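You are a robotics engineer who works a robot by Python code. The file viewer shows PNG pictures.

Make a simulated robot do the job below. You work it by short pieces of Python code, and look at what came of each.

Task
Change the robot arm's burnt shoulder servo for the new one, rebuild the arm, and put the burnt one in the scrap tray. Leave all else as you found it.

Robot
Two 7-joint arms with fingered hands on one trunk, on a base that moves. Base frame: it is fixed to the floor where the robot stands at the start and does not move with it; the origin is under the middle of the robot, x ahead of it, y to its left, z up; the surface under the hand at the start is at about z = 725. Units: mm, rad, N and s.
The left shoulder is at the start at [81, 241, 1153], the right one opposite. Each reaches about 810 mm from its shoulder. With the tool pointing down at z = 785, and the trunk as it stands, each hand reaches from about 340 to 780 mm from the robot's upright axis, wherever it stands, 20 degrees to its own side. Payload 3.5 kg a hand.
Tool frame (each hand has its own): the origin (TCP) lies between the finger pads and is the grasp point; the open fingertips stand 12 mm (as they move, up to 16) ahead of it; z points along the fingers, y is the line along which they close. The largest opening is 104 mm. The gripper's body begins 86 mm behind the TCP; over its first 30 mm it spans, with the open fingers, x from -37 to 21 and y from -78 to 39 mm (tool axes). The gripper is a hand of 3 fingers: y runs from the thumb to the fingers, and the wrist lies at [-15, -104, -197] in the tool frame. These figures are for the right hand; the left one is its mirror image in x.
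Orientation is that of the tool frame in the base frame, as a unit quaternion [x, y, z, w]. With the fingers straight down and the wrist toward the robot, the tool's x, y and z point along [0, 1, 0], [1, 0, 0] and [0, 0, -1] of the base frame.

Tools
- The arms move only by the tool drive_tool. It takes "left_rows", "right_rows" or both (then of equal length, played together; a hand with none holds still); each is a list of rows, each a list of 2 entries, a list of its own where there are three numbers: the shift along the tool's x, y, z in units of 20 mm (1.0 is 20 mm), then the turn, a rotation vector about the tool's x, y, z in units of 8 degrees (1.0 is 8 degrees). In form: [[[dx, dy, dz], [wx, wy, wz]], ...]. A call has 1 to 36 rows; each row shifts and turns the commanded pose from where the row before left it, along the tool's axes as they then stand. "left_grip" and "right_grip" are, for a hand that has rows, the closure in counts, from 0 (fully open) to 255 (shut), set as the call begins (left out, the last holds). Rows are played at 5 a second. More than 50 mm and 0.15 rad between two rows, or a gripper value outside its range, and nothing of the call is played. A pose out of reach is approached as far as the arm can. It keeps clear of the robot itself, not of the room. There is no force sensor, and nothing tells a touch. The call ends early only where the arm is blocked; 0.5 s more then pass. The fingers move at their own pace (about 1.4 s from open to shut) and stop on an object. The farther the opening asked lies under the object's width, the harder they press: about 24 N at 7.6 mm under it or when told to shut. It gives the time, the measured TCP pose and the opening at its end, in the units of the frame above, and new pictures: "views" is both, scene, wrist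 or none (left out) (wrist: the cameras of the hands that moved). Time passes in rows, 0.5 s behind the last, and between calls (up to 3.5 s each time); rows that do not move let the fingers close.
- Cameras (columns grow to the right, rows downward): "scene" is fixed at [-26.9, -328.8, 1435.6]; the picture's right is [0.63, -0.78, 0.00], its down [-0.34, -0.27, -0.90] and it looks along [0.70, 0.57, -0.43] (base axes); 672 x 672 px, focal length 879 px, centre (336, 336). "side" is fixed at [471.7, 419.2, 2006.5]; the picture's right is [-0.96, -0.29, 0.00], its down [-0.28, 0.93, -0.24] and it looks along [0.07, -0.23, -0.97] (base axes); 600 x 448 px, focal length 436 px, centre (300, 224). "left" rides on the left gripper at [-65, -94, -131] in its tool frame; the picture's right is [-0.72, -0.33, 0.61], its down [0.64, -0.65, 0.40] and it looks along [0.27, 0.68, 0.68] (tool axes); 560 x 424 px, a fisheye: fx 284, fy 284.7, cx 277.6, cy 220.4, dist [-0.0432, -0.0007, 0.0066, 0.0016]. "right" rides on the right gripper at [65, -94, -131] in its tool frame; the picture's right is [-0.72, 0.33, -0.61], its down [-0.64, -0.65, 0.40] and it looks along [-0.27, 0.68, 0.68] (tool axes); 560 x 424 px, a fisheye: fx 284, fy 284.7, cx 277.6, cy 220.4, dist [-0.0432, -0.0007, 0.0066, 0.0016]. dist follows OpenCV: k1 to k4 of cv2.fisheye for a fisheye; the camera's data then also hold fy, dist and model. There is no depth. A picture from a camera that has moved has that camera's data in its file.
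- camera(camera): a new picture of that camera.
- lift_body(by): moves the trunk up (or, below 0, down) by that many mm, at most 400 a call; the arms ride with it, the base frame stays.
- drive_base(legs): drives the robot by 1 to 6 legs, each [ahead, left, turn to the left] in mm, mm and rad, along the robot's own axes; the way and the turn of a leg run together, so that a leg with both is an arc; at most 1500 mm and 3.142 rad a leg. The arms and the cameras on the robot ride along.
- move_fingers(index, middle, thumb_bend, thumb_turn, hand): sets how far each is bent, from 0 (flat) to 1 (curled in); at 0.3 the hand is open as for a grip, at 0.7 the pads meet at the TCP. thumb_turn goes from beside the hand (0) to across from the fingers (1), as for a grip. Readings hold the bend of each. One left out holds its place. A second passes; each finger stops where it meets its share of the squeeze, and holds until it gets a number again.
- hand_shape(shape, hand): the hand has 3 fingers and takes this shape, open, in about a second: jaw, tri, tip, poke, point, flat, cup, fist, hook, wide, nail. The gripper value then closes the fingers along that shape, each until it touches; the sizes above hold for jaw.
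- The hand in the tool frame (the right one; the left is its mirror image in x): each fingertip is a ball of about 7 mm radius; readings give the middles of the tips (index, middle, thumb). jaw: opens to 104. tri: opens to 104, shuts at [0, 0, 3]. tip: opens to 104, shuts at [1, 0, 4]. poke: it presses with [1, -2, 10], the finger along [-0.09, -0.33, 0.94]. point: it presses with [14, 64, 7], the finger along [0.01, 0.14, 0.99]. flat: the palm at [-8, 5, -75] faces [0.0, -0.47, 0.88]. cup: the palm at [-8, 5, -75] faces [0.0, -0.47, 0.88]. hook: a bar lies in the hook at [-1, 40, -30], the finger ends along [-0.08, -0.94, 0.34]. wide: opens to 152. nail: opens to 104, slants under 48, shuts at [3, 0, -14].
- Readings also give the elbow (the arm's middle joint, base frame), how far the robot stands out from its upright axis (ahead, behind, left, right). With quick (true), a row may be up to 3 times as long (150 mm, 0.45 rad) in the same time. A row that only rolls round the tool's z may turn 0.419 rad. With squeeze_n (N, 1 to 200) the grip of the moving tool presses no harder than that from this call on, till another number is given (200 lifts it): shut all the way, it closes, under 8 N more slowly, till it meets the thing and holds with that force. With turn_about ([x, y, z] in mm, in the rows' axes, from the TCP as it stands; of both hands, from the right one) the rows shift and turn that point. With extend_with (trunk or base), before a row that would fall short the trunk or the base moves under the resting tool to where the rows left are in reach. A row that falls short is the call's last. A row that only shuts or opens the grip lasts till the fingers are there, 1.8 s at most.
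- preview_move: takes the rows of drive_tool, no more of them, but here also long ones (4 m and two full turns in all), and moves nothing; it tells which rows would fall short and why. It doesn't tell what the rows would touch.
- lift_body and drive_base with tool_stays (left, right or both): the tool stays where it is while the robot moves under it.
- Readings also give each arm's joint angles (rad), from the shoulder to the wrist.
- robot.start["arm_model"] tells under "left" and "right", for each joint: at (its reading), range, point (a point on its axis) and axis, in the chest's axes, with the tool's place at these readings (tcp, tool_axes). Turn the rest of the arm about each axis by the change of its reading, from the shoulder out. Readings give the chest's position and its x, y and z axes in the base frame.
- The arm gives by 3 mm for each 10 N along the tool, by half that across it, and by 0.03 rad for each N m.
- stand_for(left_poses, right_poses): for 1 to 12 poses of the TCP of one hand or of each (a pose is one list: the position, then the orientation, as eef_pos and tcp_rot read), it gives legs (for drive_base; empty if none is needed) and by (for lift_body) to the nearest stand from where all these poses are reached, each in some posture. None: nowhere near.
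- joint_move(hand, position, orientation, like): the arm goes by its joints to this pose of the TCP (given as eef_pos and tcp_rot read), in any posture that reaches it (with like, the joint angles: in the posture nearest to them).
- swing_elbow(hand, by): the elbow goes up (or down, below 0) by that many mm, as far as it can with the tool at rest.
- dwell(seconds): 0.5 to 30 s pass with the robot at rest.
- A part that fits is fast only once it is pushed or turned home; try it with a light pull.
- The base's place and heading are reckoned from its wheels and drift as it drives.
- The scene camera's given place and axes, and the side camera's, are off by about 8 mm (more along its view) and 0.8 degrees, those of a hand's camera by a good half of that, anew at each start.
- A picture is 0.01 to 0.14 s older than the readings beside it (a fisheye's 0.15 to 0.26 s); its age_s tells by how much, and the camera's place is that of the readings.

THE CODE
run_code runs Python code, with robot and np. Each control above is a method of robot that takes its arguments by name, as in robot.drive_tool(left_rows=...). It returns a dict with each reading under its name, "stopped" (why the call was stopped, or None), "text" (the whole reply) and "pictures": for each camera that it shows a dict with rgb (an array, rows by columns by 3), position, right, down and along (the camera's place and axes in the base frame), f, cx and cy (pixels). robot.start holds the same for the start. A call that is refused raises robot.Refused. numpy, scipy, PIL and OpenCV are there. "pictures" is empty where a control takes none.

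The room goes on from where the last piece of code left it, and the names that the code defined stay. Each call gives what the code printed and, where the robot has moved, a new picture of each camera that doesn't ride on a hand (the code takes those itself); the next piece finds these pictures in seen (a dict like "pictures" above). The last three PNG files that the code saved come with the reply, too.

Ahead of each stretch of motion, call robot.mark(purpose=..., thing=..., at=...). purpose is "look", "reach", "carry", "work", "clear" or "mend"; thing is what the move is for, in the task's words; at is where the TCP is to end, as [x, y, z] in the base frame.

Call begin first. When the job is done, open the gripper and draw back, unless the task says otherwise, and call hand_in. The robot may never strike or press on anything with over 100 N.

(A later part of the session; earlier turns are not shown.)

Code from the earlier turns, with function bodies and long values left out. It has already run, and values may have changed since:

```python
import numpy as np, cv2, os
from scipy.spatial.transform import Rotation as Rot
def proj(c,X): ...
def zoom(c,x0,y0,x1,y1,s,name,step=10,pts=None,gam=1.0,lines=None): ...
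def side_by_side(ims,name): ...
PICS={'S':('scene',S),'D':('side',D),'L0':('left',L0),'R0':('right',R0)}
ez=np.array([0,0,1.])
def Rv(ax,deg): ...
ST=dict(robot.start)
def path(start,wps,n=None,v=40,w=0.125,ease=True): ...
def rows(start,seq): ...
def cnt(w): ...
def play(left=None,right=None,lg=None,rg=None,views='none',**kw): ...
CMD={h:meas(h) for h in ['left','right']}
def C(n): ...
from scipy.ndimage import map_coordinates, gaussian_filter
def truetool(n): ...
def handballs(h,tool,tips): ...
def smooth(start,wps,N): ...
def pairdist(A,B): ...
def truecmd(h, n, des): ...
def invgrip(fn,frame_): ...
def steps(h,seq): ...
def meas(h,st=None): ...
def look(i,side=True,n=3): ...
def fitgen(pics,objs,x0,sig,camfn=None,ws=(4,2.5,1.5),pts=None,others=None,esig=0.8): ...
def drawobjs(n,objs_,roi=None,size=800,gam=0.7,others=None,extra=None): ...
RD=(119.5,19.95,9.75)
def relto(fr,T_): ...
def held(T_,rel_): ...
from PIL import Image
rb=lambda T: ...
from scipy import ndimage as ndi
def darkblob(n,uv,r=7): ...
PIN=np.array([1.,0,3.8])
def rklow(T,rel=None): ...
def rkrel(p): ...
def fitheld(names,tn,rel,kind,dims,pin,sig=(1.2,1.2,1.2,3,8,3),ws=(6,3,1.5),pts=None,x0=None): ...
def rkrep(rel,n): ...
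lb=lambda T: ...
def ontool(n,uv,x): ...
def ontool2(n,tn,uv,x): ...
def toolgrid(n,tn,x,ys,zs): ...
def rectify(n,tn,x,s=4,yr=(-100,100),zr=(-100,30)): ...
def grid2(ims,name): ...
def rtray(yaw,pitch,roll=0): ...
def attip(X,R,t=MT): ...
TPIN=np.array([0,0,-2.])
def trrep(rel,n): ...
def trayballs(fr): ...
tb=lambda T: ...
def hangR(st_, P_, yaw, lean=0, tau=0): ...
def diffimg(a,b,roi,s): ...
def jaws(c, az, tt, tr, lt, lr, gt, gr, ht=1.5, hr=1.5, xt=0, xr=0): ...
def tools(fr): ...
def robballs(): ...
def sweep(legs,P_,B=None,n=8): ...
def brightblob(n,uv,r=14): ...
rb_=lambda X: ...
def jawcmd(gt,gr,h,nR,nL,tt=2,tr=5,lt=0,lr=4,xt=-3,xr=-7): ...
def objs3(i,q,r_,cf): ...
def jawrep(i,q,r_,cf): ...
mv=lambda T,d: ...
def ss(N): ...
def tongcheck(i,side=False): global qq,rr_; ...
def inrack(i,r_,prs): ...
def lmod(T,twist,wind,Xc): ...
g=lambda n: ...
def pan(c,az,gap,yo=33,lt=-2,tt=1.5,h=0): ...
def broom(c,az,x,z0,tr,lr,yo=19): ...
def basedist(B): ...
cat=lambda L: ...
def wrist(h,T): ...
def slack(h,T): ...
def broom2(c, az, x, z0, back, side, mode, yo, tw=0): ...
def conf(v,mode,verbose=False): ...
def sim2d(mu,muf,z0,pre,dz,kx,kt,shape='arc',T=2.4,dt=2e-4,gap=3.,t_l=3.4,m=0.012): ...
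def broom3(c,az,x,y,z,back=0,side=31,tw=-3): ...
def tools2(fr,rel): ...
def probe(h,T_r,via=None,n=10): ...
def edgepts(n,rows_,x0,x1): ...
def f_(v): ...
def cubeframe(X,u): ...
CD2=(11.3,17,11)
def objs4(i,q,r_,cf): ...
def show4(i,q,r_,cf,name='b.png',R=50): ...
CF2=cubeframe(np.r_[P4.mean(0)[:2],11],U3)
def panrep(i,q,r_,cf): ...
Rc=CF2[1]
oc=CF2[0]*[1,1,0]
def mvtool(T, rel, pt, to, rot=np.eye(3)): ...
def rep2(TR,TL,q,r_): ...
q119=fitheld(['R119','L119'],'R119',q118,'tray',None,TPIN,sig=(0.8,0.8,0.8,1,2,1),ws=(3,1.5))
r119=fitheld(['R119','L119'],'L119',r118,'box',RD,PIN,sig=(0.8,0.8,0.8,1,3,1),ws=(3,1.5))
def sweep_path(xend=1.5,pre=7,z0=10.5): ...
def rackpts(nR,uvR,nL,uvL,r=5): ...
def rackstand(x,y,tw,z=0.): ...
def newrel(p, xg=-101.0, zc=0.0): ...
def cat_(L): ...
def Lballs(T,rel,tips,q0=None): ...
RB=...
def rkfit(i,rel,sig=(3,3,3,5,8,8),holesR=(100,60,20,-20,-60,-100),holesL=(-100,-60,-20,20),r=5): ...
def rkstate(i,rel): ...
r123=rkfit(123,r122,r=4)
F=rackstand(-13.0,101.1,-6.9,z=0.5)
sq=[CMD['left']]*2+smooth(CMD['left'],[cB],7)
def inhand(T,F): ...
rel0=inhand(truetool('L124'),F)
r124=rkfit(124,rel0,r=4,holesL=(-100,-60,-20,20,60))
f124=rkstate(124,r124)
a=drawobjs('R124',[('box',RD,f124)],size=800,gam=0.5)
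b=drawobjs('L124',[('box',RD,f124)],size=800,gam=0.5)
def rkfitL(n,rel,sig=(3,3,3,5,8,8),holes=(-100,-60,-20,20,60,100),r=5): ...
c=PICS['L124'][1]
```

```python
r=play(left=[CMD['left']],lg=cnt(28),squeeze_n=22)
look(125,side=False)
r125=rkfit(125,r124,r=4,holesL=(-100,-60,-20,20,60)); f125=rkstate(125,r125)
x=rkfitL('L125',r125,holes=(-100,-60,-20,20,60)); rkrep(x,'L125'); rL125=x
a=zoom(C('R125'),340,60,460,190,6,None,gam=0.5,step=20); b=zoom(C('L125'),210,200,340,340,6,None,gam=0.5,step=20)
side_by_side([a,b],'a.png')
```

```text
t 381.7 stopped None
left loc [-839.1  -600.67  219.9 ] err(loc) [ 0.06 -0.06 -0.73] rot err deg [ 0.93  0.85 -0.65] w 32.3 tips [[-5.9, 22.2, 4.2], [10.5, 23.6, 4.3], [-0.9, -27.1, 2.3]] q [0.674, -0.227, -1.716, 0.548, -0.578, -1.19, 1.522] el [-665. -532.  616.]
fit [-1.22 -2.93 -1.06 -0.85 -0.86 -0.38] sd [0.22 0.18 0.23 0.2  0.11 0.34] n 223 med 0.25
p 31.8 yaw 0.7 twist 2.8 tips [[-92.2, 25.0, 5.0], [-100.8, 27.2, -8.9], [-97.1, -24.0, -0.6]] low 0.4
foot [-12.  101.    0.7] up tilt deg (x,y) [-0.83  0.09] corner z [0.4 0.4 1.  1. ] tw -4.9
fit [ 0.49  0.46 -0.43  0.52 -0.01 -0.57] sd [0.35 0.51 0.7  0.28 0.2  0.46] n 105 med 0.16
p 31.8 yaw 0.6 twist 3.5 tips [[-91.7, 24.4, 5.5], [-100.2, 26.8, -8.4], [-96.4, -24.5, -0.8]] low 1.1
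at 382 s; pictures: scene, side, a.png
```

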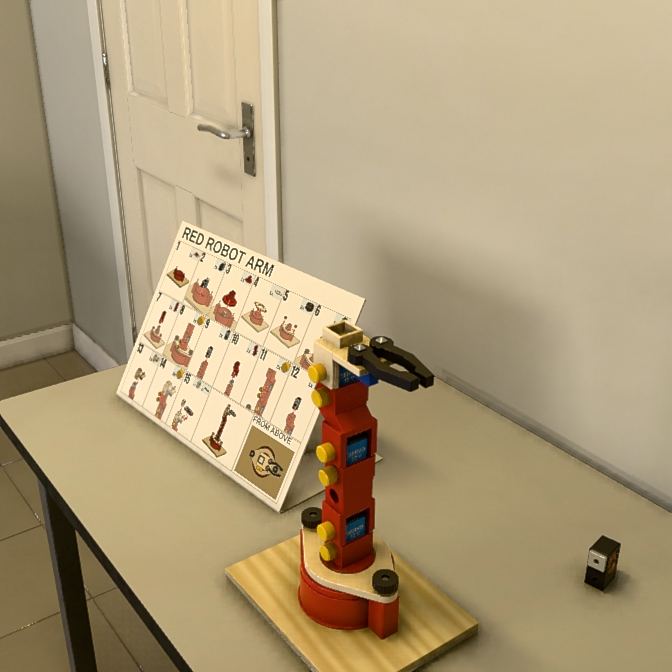

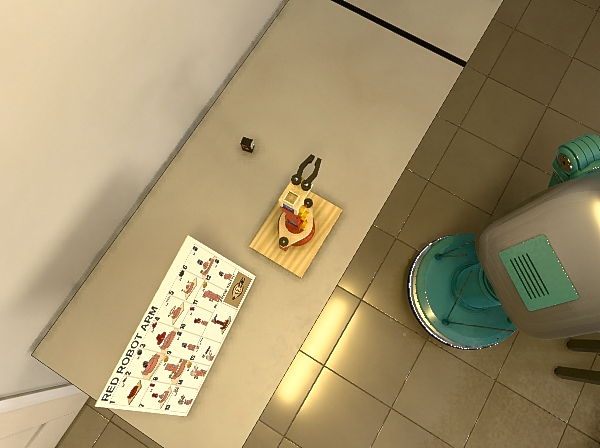

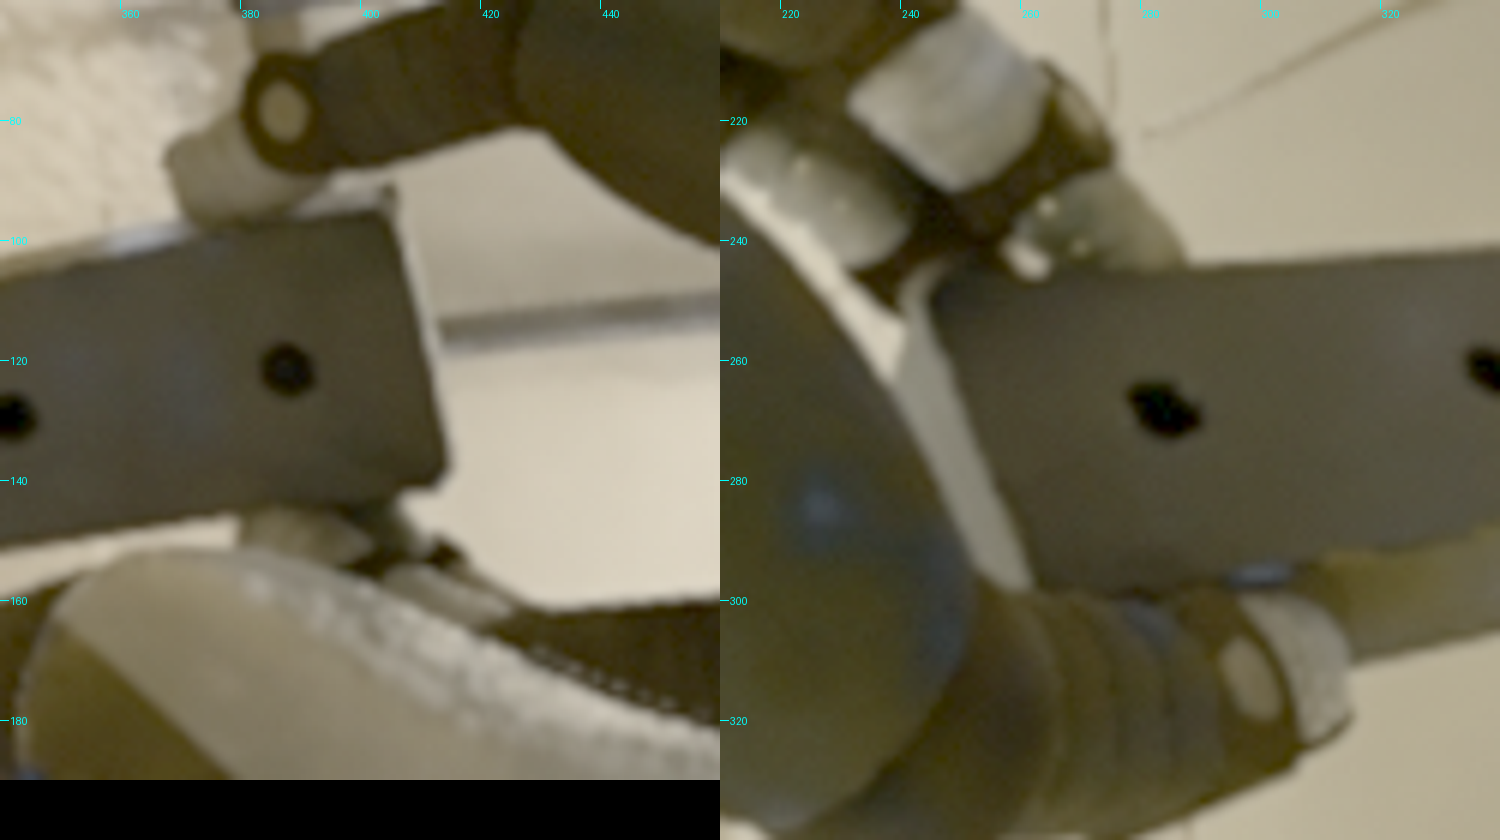

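```python
def cubefit(names,cf,sig=(4,4,0.7,8),ws=(4,2.5,1.5),x0=(0,0,0,0),others=None):
    def fr(x): return cf[0]+cf[1]@[x[0],x[1],x[2]],Rv(ez,x[3])@cf[1]
    x=fitgen(names,lambda x:[('box',CD2,fr(x))],np.array(x0,float),sig,ws=ws,others=others); return fr(x)
CF3=cubefit(['R125','L125','L123','R123','L120'],CF2,x0=(3,0,0,-4))
q125=fitheld(['R125','L125'],'R125',q119,'tray',None,TPIN,sig=(0.8,0.8,0.8,1,2,1),ws=(3,1.5))
panrep(125,q125,r125,CF2); panrep(125,q125,r125,CF3)
show4(125,q125,r125,CF3,R=45)
```

```text
fit [ 0.87 -0.44  1.1  -4.37] sd [0.15 0.1  0.33 0.41] n 220 med 0.39
fit [-0.9   0.83  0.94 -0.17  0.9  -0.28] sd [0.28 0.2  0.29 0.14 0.14 0.16] n 169 med 0.42
lip ends [[14.9, -89.1, 1.3], [13.6, 30.8, -0.7]] heel [[44.6, 31.2, -0.3]] rack corners [[8.8, 109.0, 1.0], [7.1, 89.6, 1.0], [-31.1, 112.4, 0.4]] rack axis [ 0.01 -0.   -1.  ]
lip ends [[20.7, -87.4, 1.3], [10.3, 32.2, -0.7]] heel [[41.2, 34.8, -0.3]] rack corners [[-0.5, 109.8, 1.0], [-0.7, 90.3, 1.0], [-40.5, 110.1, 0.4]] rack axis [ 0.01 -0.   -1.  ]
at 382 s; pictures: b.png
```

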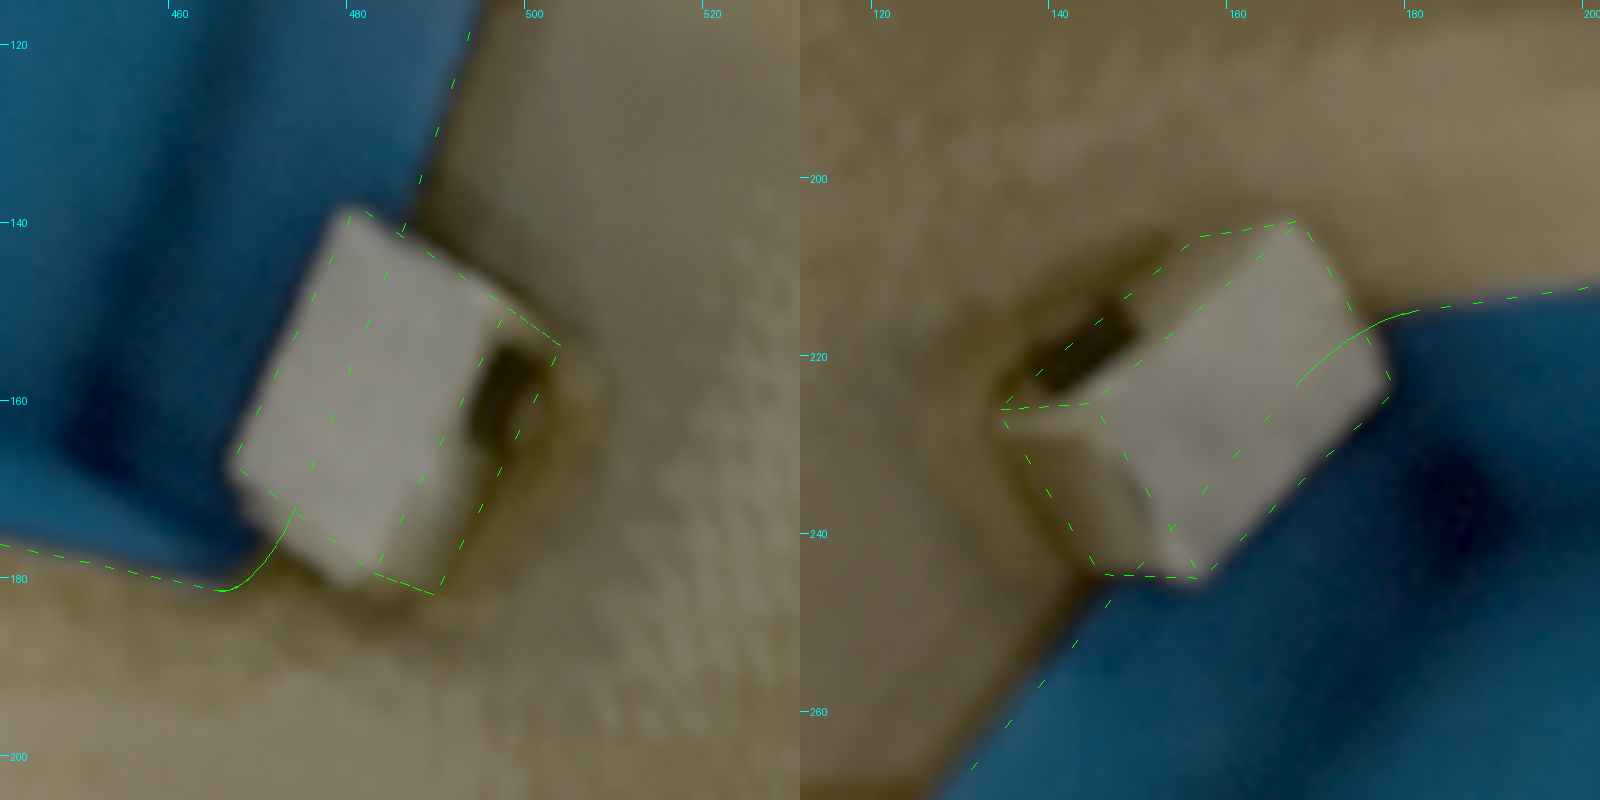

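```python
def broomF(x,y,z,side=27,back=1.7,tw=-2):
    Rf=Rc@Rv(ez,tw)@Rv([1,0,0],-side)@Rv([0,1,0],-back)@np.c_[[0,0,-1.],[1.,0,0],[0,-1.,0]]
    return oc+Rc@[x,y,z]-Rf@[119.5,20,-9.75],Rf
toolfor=lambda F_,rel:invgrip(lambda T:held(T,rel),F_)
w1=mv(truetool('L125'),ez*9+Rc@[-4,-4,0]); w2=toolfor(broomF(-21,45,15,side=16),r125); w3=toolfor(broomF(-20,8.5,11.5),r125); wE=toolfor(broomF(18,8,27),r125)
sT=path(truetool('L125'),[w1,w2,w3],n=13)
q_=np.array(ST['left_joint angles'])
for T in sT+[wE]:
    lbs,q_,e=Lballs(T,r125,ST['left_fingertips'],q_); f=held(T,r125)
    print(((f[0]+f[1]@[119.5,20,-9.75]-oc)@Rc).round(0),round(rklow(T,r125),1),pairdist(lbs,RB),q_.round(1))
sq=[truecmd('left','L125',T) for T in sT]
pv=robot.preview_move(left_rows=rows(CMD['left'],sq+[truecmd('left','L125',wE)]))['text']; print(pv[:200],steps('left',sq))
```

```text
[  7. 107.   5.] 4.4 (40, 'index', 'middle') [ 0.7 -0.2 -1.7  0.6 -0.6 -1.2  1.5]
[  4. 102.  10.] 9.3 (40, 'rack', 'index') [ 0.7 -0.2 -1.7  0.7 -0.6 -1.3  1.5]
[-2. 90. 10.] 9.0 (37, 'rack', 'index') [ 0.7 -0.1 -1.7  0.8 -0.6 -1.3  1.5]
[-7. 80. 10.] 9.2 (36, 'rack', 'index') [ 0.7 -0.1 -1.7  0.8 -0.6 -1.3  1.5]
[-13.  71.  11.] 9.8 (35, 'rack', 'index') [ 0.7 -0.  -1.7  0.9 -0.6 -1.2  1.5]
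[-17.  62.  12.] 10.9 (35, 'rack', 'index') [ 0.7  0.  -1.7  1.  -0.6 -1.2  1.6]
[-20.  53.  13.] 12.3 (34, 'rack', 'index') [ 0.7  0.  -1.7  1.  -0.6 -1.2  1.6]
[-21.  44.  15.] 14.1 (32, 'rack', 'index') [ 0.7  0.1 -1.7  1.1 -0.6 -1.2  1.6]
[-21.  34.  16.] 14.8 (30, 'rack', 'index') [ 0.7  0.1 -1.7  1.1 -0.6 -1.2  1.7]
[-21.  25.  15.] 13.9 (29, 'rack', 'index') [ 0.7  0.1 -1.7  1.1 -0.6 -1.1  1.7]
[-21.  16.  13.] 12.2 (29, 'rack', 'index') [ 0.7  0.1 -1.7  1.1 -0.6 -1.   1.8]
[-20.  10.  12.] 10.8 (29, 'rack', 'index') [ 0.7  0.1 -1.7  1.1 -0.6 -1.   1.8]
[-20.   9.  11.] 10.4 (30, 'rack', 'index') [ 0.7  0.1 -1.7  1.1 -0.6 -1.   1.8]
[18.  8. 27.] 25.9 (-4, 'rack', 'tray') [ 0.7  0.2 -1.7  1.1 -0.5 -1.   1.7]
every row is in reach
left fingertips at the last pose, as now bent (base frame): [[-425.0, -247.0, 223.0], [-417.0, -262.0, 224.0], [-379.0, -227.0, 223.0]] (np.float64(6.9), np.float64(0.046))
at 382 s; pictures: scene, side
```

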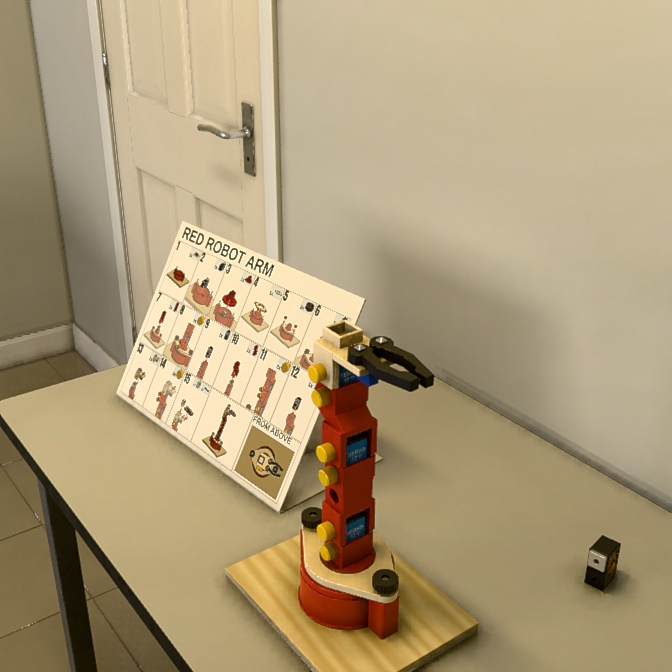

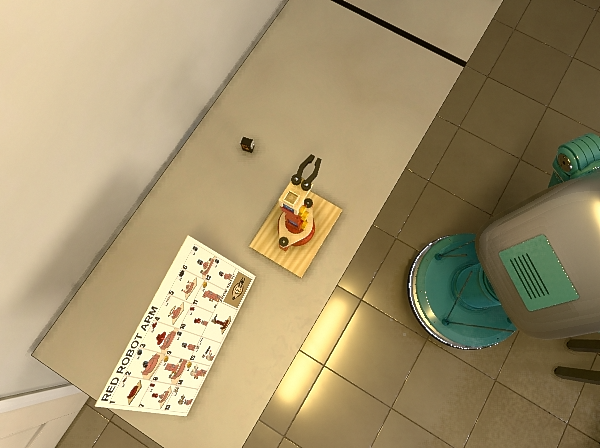

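```python
robot.mark(purpose='mend',thing='camera cube: bring the rack behind it',at=list(map(float,sq[-1][0])))
r=play(left=sq)
look(126,side=False)
r126=rkfit(126,r125,r=4,holesL=(-100,-60,-20,20,60)); f126=rkstate(126,r126)
panrep(126,q125,r126,CF2)
show4(126,q125,r126,CF3,R=50)
```

```text
t 384.7 stopped None
left loc [-820.05 -579.83  211.7 ] err(loc) [ 1.04 -0.73 -0.12] rot err deg [ 1.    0.74 -0.35] w 33.1 tips [[-5.9, 22.2, 4.2], [10.5, 23.6, 4.3], [-0.4, -26.9, 2.8]] q [0.635, 0.155, -1.599, 1.065, -0.681, -0.953, 1.751] el [-567. -590.  597.]
fit [ 3.6   0.77  0.63 -2.01 -3.12  4.94] sd [0.35 0.19 0.24 0.27 0.22 0.42] n 135 med 0.39
p 34.9 yaw -0.3 twist -2.5 tips [[-90.8, 25.0, 6.1], [-100.1, 25.7, -7.5], [-94.8, -24.3, 4.5]] low 14.6
foot [-45.8  -4.5  20.4] up tilt deg (x,y) [ 0.8  28.62] corner z [14.6 16.5 24.3 26.2] tw -6.2
lip ends [[14.8, -89.2, 1.3], [13.6, 30.8, -0.7]] heel [[44.6, 31.1, -0.3]] rack corners [[-24.8, 1.7, 16.5], [-27.1, -15.0, 26.2], [-64.5, 6.1, 14.6]] rack axis [-0.01 -0.5  -0.87]
at 385 s; pictures: scene, side, b.png
```

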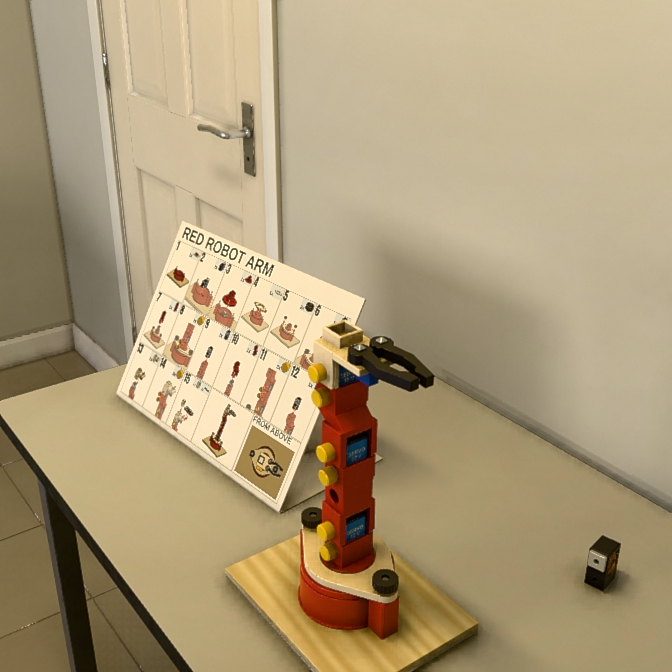

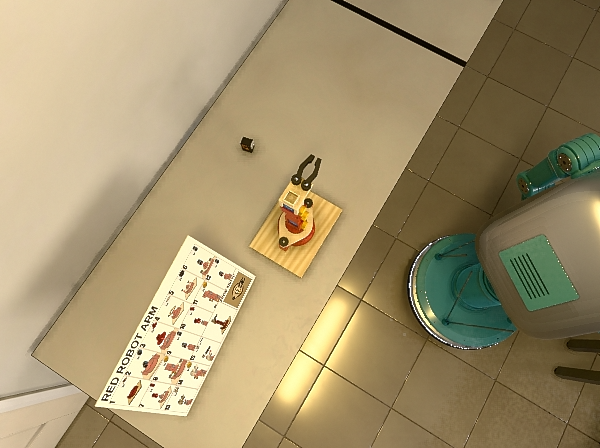

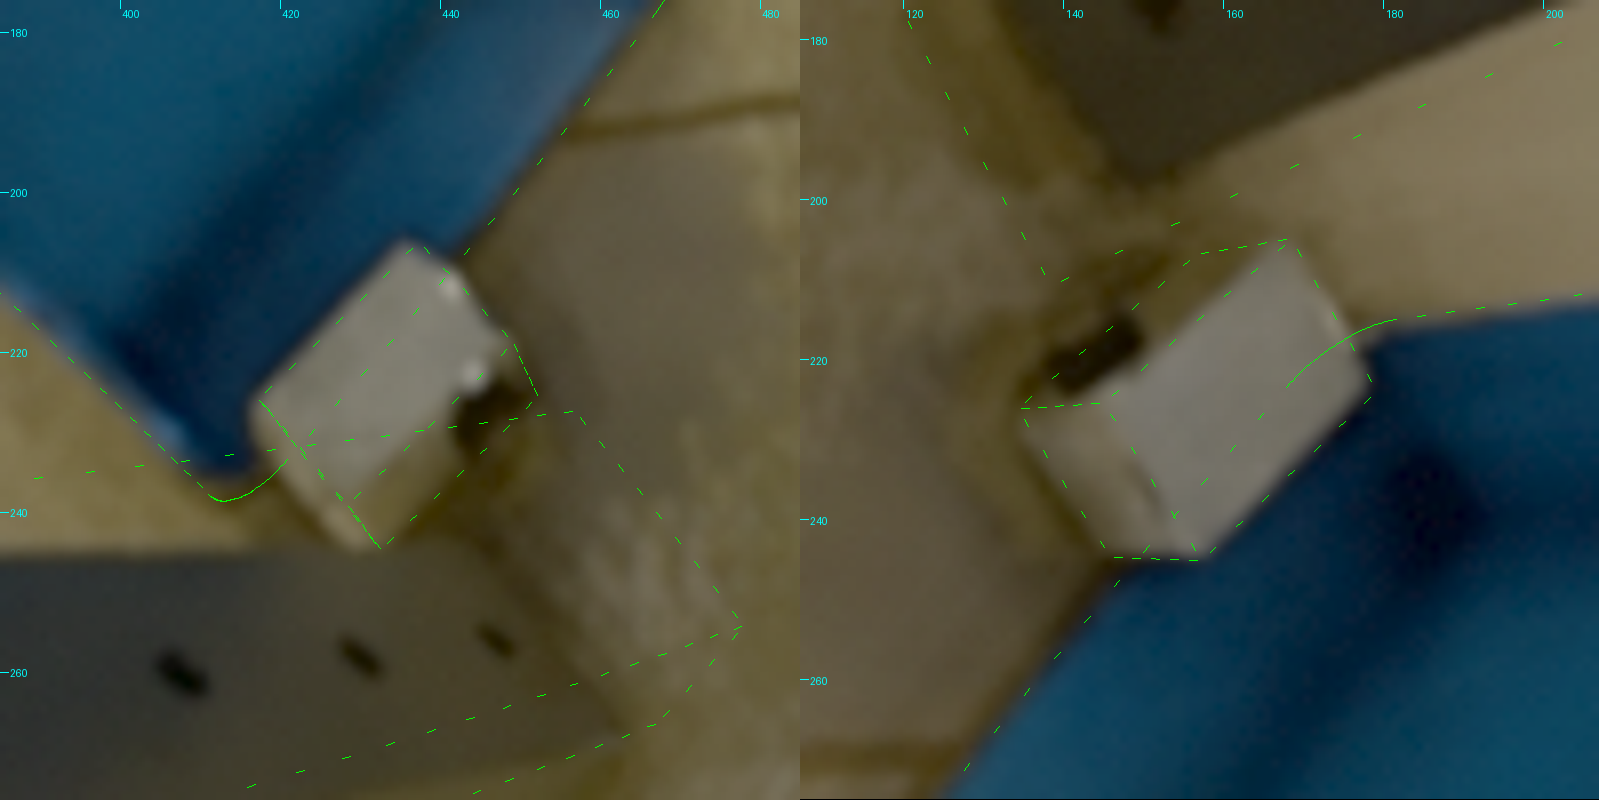

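```python
im1=zoom(C('R126'),110,30,430,230,4,None,gam=0.5,step=20); im2=zoom(C('L126'),220,200,480,330,5,None,gam=0.5,step=20)
im1.save('a.png'); im2.save('b.png')
```

```text
at 385 s; pictures: a.png, b.png
```

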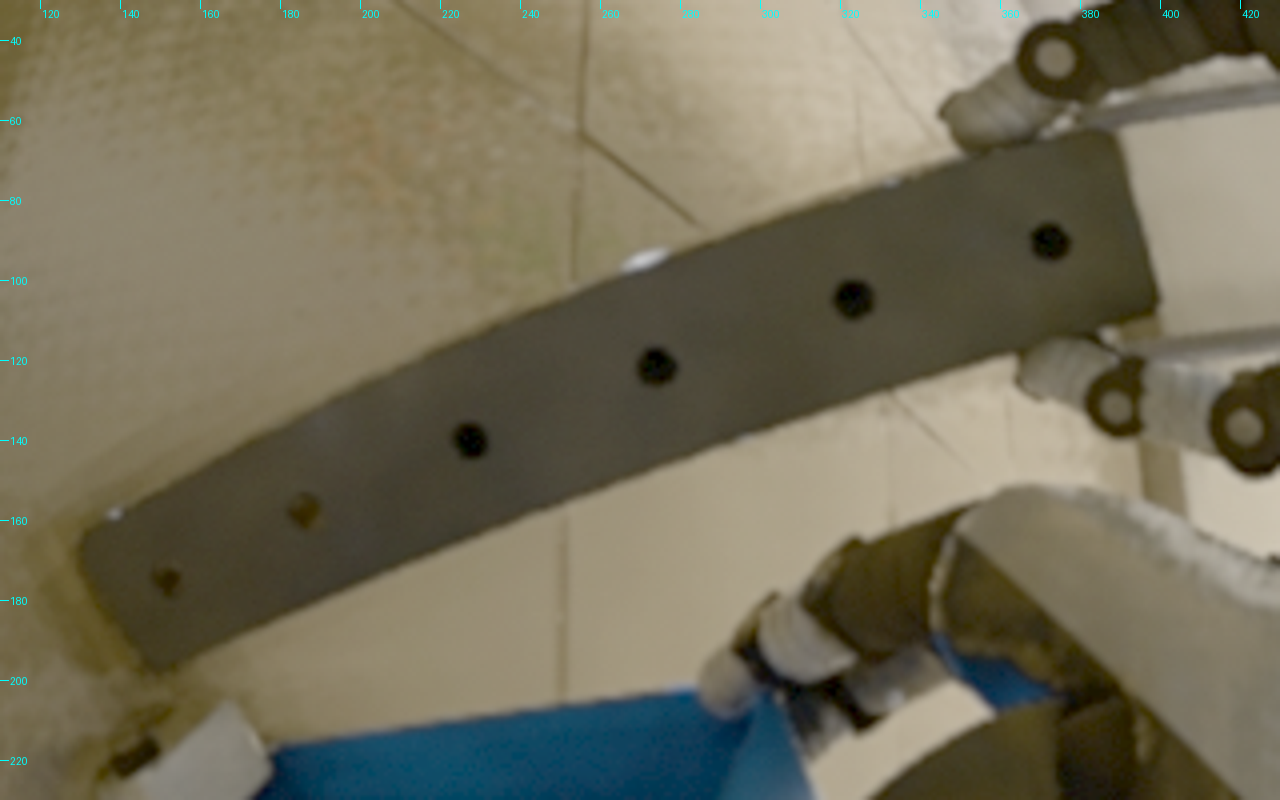

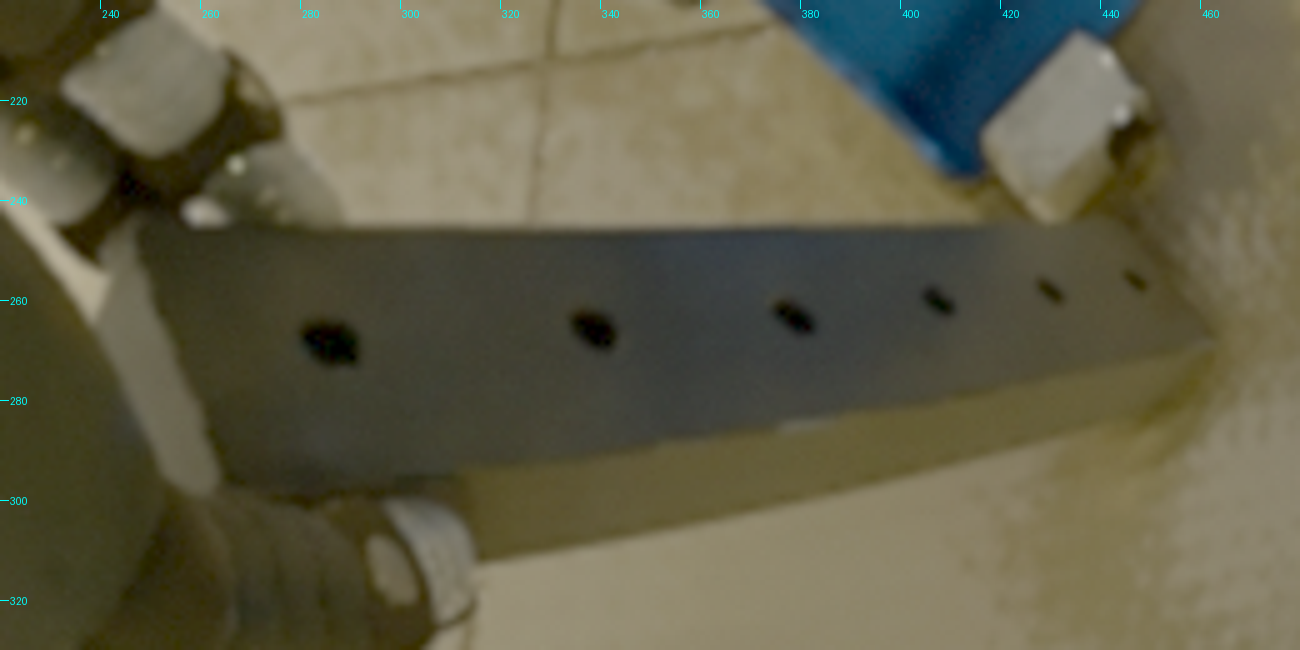

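```python
pts=rackpts('R126',{100:(152,175),60:(186,157),20:(227,140),-20:(274,121),-60:(323,105),-100:(372,90)},'L126',{-100:(286,268),-60:(339,266),-20:(379,263),20:(408,260),60:(430,258),100:(447,256)},r=6)
r126=fitheld(['R126','L126'],'L126',r125,'box',RD,PIN,sig=(3,3,3,6,8,6),ws=(None,None,2.5,1.5),pts=pts); f126=rkstate(126,r126)
CF3=cubefit(['R126','L126'],CF3,sig=(2,2,0.7,3),ws=(3,1.5))
panrep(126,q125,r126,CF2); print((CF3[0]-oc)@Rc, np.degrees(np.arctan2(*(CF3[1][:,0]@Rc)[1::-1])))
show4(126,q125,r126,CF3,R=50)
```

```text
fit [ 0.6   0.5   0.05 -0.44  4.35  2.39] sd [0.19 0.15 0.19 0.23 0.12 0.4 ] n 206 med 0.30
p 27.4 yaw -0.1 twist 0.5 tips [[-92.8, 24.8, 5.0], [-100.2, 26.3, -9.6], [-96.4, -24.3, 0.3]] low 3.9
foot [-43.2  17.4   8.2] up tilt deg (x,y) [ 0.01 21.95] corner z [ 3.9  4.9 11.4 12.4] tw -3.5
fit [-0.19  0.32 -0.21 -0.23] sd [0.22 0.23 0.45 0.69] n 86 med 0.41
lip ends [[14.8, -89.2, 1.3], [13.6, 30.8, -0.7]] heel [[44.6, 31.1, -0.3]] rack corners [[-22.6, 25.1, 4.9], [-23.9, 7.2, 12.4], [-62.5, 27.6, 3.9]] rack axis [-0.   -0.38 -0.92]
[ 0.71 -0.11 11.89] -4.604523477550238
at 385 s; pictures: b.png
```

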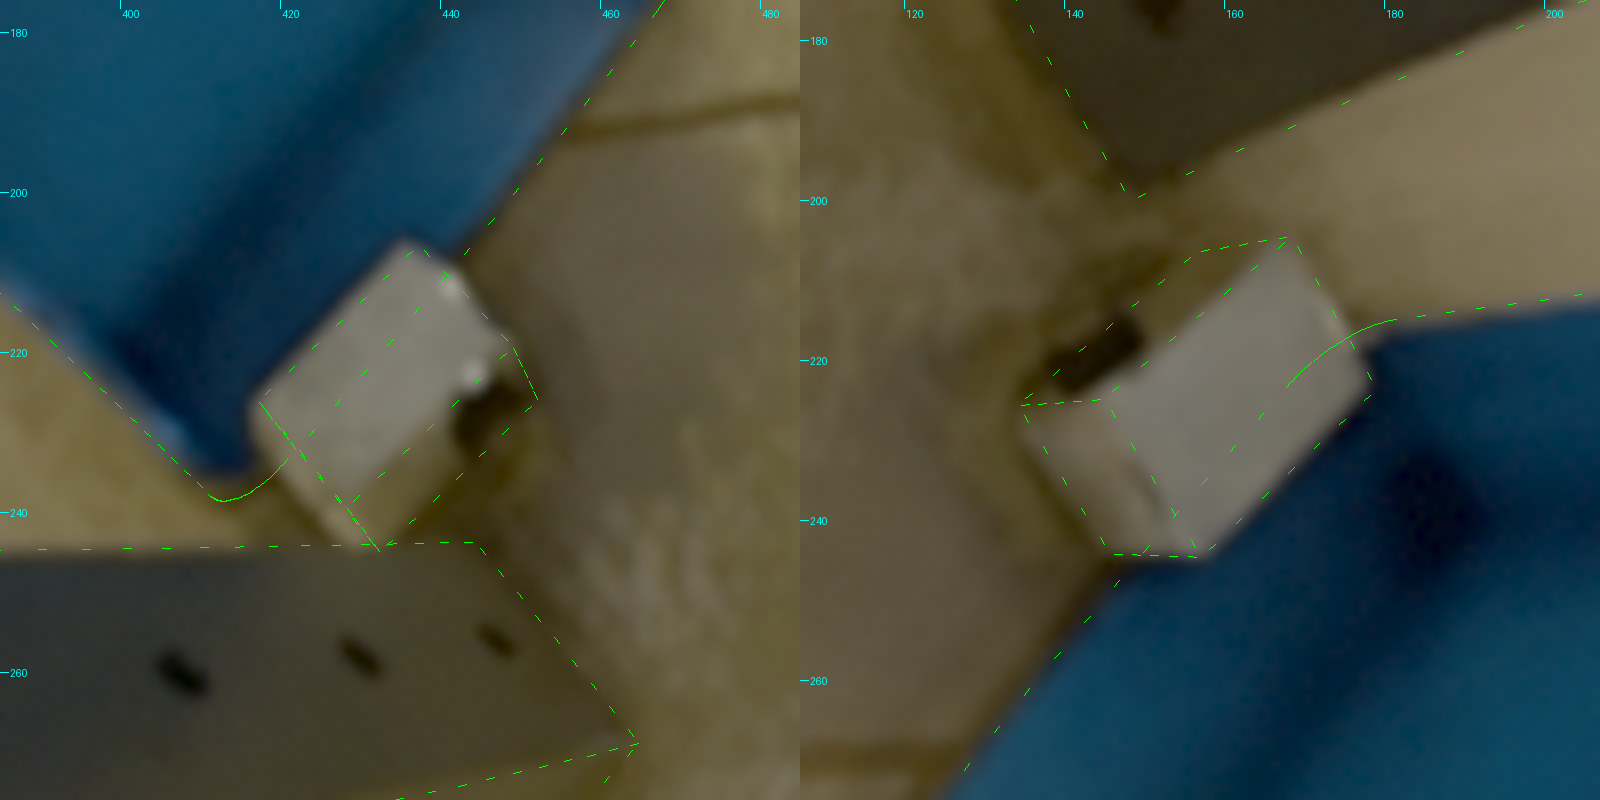

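```python
RH=handballs('right',truetool('R126'),ST['right_fingertips'])
def boxdist(F_,dims,B):
    X=np.abs((B[0]-F_[0])@F_[1])-np.array(dims); d=np.linalg.norm(np.maximum(X,0),axis=1)+np.minimum(X.max(1),0)-B[1]; return round(d.min(),1),B[2][d.argmin()]
for side in (20,22,24,26):
    for back in (1,4):
        Fe=broomF(17,9,27,side=side,back=back); T=toolfor(Fe,r126); T1=toolfor(broomF(-19,9,11,side=side,back=back),r126)
        pv=robot.preview_move(left_rows=rows(CMD['left'],[truecmd('left','L126',T1),truecmd('left','L126',T)]))['text'].split('\n')[0][:60]
        print(side,back,boxdist(Fe,RD,RH),pairdist(Lballs(T,None,ST['left_fingertips'])[0],RB),pv)
```

```text
20 1 (np.float64(-11.0), 'index') (35, 'index', 'middle') every row is in reach
20 4 (np.float64(-8.9), 'index') (35, 'index', 'middle') every row is in reach
22 1 (np.float64(-7.3), 'index') (38, 'index', 'middle') every row is in reach
22 4 (np.float64(-5.3), 'index') (38, 'index', 'middle') every row is in reach
24 1 (np.float64(-3.2), 'index') (42, 'index', 'middle') every row is in reach
24 4 (np.float64(-2.3), 'index') (41, 'index', 'middle') every row is in reach
26 1 (np.float64(0.9), 'index') (46, 'index', 'middle') every row is in reach
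26 4 (np.float64(1.4), 'index') (45, 'index', 'middle') every row is in reach
at 385 s; pictures: scene, side
```

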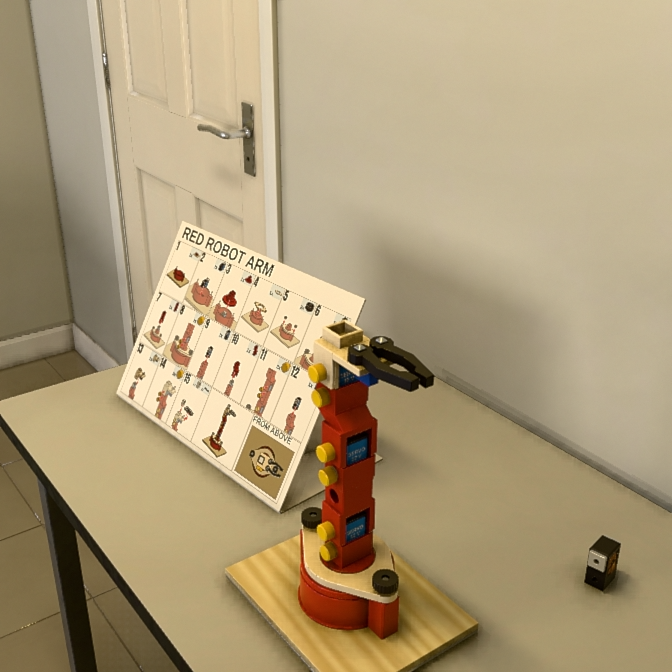

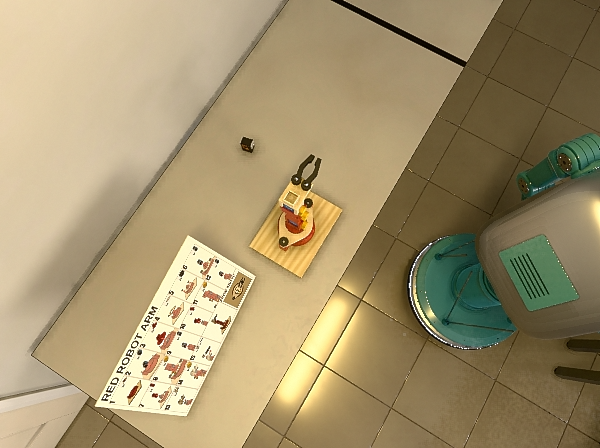

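```python
T1=toolfor(broomF(-17,8,12.5,side=29,back=5),r126); Te=toolfor(broomF(17,8,28,side=29,back=5),r126)
sq=smooth(CMD['left'],[truecmd('left','L126',T1)],5); sR=smooth(CMD['right'],[mv(CMD['right'],Rc@[0.3,-3,0.3])],3)
pv=robot.preview_move(left_rows=rows(CMD['left'],sq+[truecmd('left','L126',Te)]))['text']; print(pv[:150]); assert pv.startswith('every')
r=play(left=sq,right=sR)
look(127,side=False)
def rkfit2(i,rel,holesR=(100,60,20,-20,-60,-100),holesL=(-100,-60,-20,20,60),dps=np.arange(-10,10.1,1.),dys=(-2,0,2)):
    nL,nR='L%d'%i,'R%d'%i; T=truetool(nL); best_=None; ims={n:gaussian_filter(PICS[n][1]['rgb'].astype(float).mean(2),1.2) for n in(nL,nR)}
    bg={n:gaussian_filter(PICS[n][1]['rgb'].astype(float).mean(2),4) for n in(nL,nR)}; cams={n:C(n) for n in(nL,nR)}
    for dp in dps:
        for dy in dys:
            D=Rv([0,1,0],dp)@Rv([1,0,0],dy); rl=(PIN+D@(rel[0]-PIN),D@rel[1]); f=held(T,rl); s=0
            for n,hs in((nL,holesL),(nR,holesR)):
                if not len(hs): continue
                uv=proj(cams[n],f[0]+np.array([[h_,0,9.75] for h_ in hs])@f[1].T); co=[uv[:,1]-.5,uv[:,0]-.5]
                s+=((ndi.map_coordinates(bg[n],co,order=1)-ndi.map_coordinates(ims[n],co,order=1))/(ndi.map_coordinates(bg[n],co,order=1)+3)).sum()
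            if best_ is None or s>best_[0]: best_=(s,dp,dy,rl)
    print('seed',np.round(best_[:3],2)); return rkfit(i,best_[3],holesR=holesR,holesL=holesL,r=5)
r127=rkfit2(127,r126); f127=rkstate(127,r127)
q127=fitheld(['R127','L127'],'R127',q125,'tray',None,TPIN,sig=(0.8,0.8,0.8,1,2,1),ws=(3,1.5))
CF3=cubefit(['R127','L127'],CF3,sig=(2,2,0.7,3),ws=(3,1.5))
panrep(127,q127,r127,CF2); print((CF3[0]-oc)@Rc, np.degrees(np.arctan2(*(CF3[1][:,0]@Rc)[1::-1])))
show4(127,q127,r127,CF3,R=50)
```

```text
every row is in reach
left fingertips at the last pose, as now bent (base frame): [[-411.0, -245.0, 221.0], [-402.0, -259.0, 220.0], [-366.0, -223.0, 
t 386.1 stopped None
left loc [-811.73 -575.32  207.2 ] err(loc) [-0.45 -0.09 -1.04] rot err deg [ 0.95  0.33 -0.54] w 33.3 tips [[-5.9, 22.2, 4.2], [10.5, 23.6, 4.3], [-0.4, -26.9, 2.8]] q [0.599, 0.195, -1.592, 1.058, -0.813, -0.897, 1.967] el [-551. -585.  598.]
right loc [-958.66 -536.23  149.9 ] err(loc) [ 0.22  0.42 -1.05] rot err deg [ 0.13 -0.11  0.08] w 117.5 tips [[5.3, 64.5, -1.0], [-10.1, 65.8, 0.7], [-0.1, -63.7, -1.8]] q [0.616, 0.168, -1.208, 0.567, 0.351, 0.232, -0.693] el [-1009.  -312.   598.]
seed [6.05 1.   0.  ]
fit [ 0.14 -0.12  0.48 -0.08  0.58 -0.5 ] sd [0.19 0.16 0.18 0.2  0.12 0.39] n 202 med 0.29
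p 25.9 yaw 0.2 twist 0.9 tips [[-93.2, 24.9, 5.5], [-100.2, 26.5, -9.2], [-97.0, -24.2, 0.4]] low 6.1
foot [-37.4   3.   12. ] up tilt deg (x,y) [-3.87 26.38] corner z [ 6.1  8.9 15.1 17.9] tw 0.6
fit [ 0.27 -0.29 -0.98  0.46 -0.11  0.17] sd [0.27 0.25 0.27 0.17 0.14 0.16] n 158 med 0.23
fit [ 0.17  0.25 -0.77  0.69] sd [0.21 0.23 0.44 0.66] n 84 med 0.38
lip ends [[14.5, -92.9, 2.1], [13.9, 27.1, -0.5]] heel [[44.9, 27.3, 0.0]] rack corners [[-17.2, 11.9, 8.9], [-17.7, -5.4, 17.9], [-57.1, 11.5, 6.1]] rack axis [ 0.07 -0.46 -0.89]
[ 0.89  0.12 11.12] -3.911325952172159
at 386 s; pictures: scene, side, b.png
```

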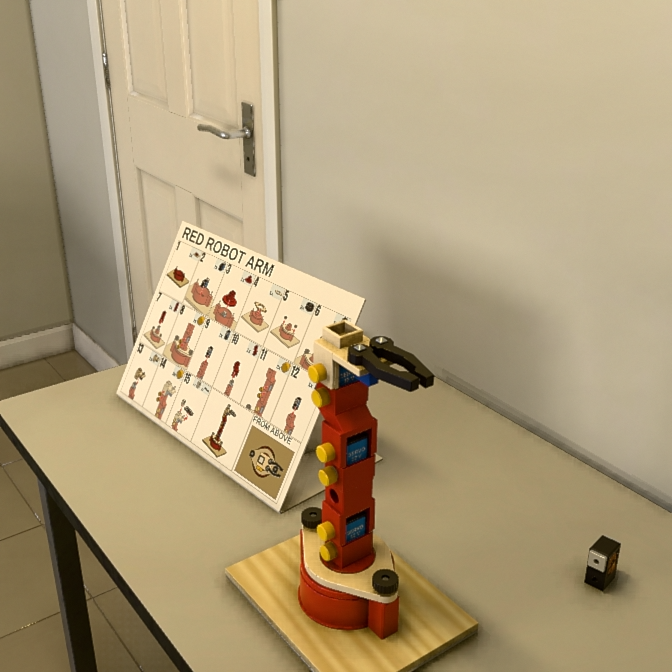

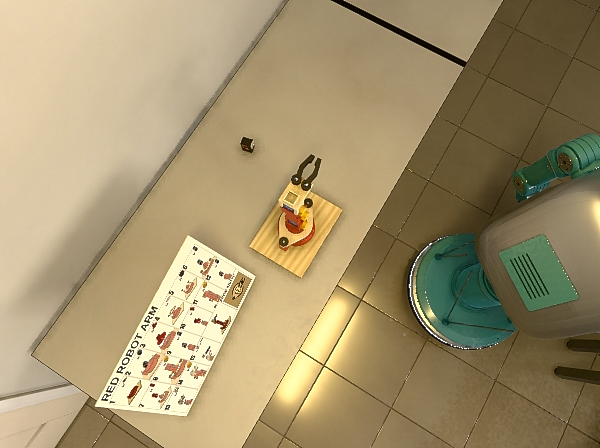

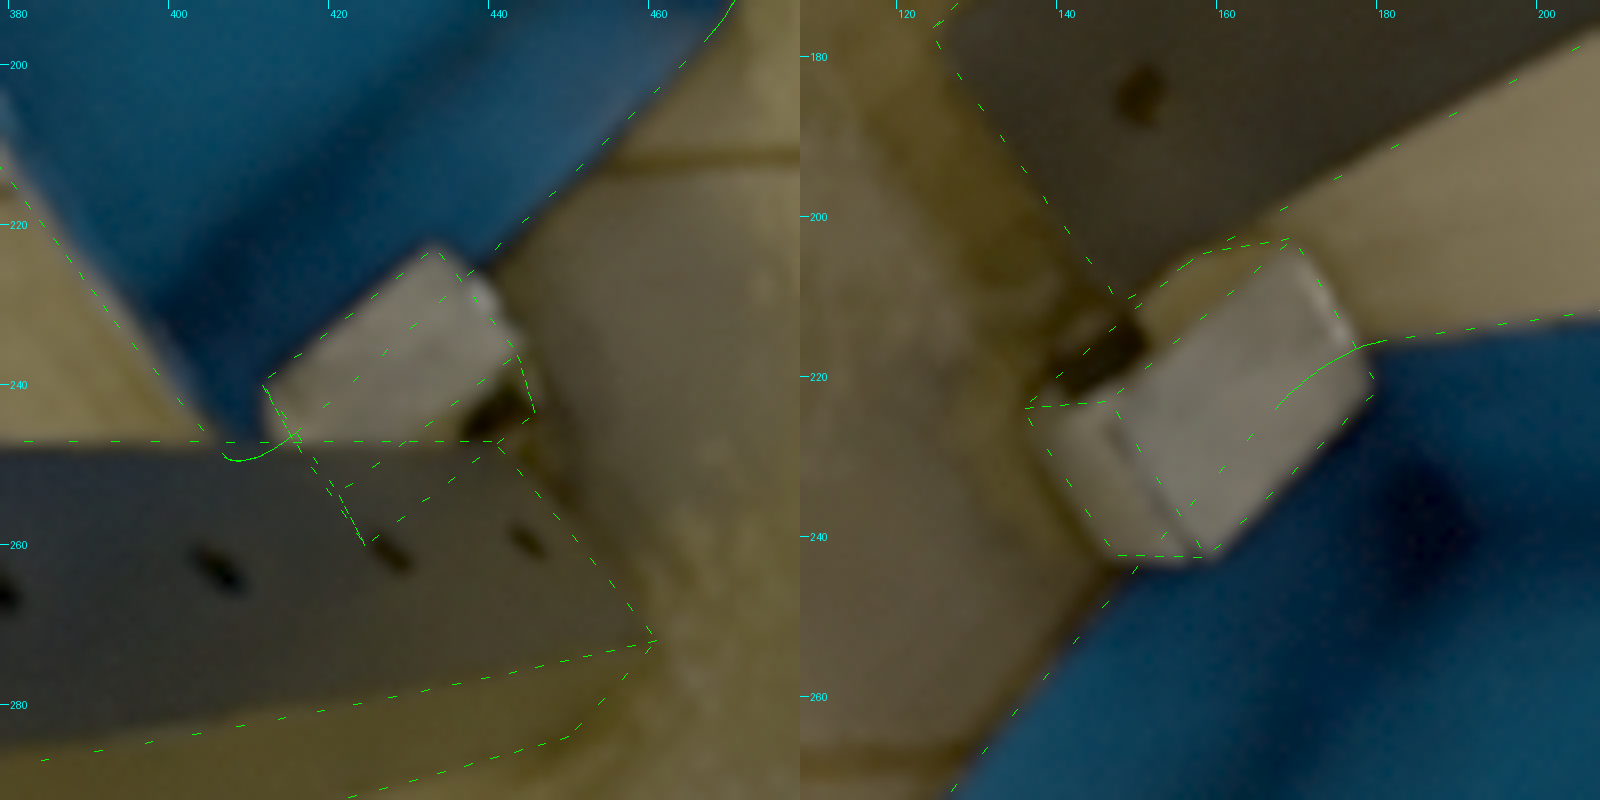

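```python
Pp=sweep_path(3.5,pre=6.5); lipx=14.0
T0=truetool('L127'); seqL=[]
for k,(t_,x_,z_) in enumerate(Pp[2:]):
    x_={0:-28.,1:-22.5}.get(k,x_)
    y_=np.interp(k,[0,1,10],[10.5,9.5,7.5])
    seqL.append(truecmd('left','L127',mvtool(T0,r127,[119.5,20,-9.75],[lipx+x_,y_,z_+np.interp(k,[0,10],[0,0.5])])))
pv=robot.preview_move(left_rows=rows(CMD['left'],seqL))['text']; print(pv[:100]); assert pv.startswith('every')
robot.mark(purpose='mend',thing='camera cube: roll it over the lip into the tray',at=list(map(float,seqL[-1][0])))
r=play(left=seqL)
look(128,side=False)
im1=zoom(C('R128'),100,170,220,290,6.5,None,gam=0.55,step=20); im2=zoom(C('L128'),370,180,490,300,6.5,None,gam=0.55,step=20)
side_by_side([im1,im2],'b.png')
side_by_side([Image.fromarray(PICS['L128'][1]['rgb']),Image.fromarray(PICS['R128'][1]['rgb'])],'a.png')
```

```text
every row is in reach
left fingertips at the last pose, as now bent (base frame): [[-414.0, -242.0, 
t 388.7 stopped None
left loc [-837.44 -598.36  227.2 ] err(loc) [ 0.3  -0.22  0.29] rot err deg [ 1.12  0.89 -0.56] w 33.6 tips [[-5.6, 22.9, 4.4], [10.5, 23.6, 4.3], [-0.9, -26.9, 2.3]] q [0.663, 0.211, -1.58, 1.143, -0.714, -0.911, 1.869] el [-554. -602.  600.]
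at 389 s; pictures: scene, side, b.png, a.png
```

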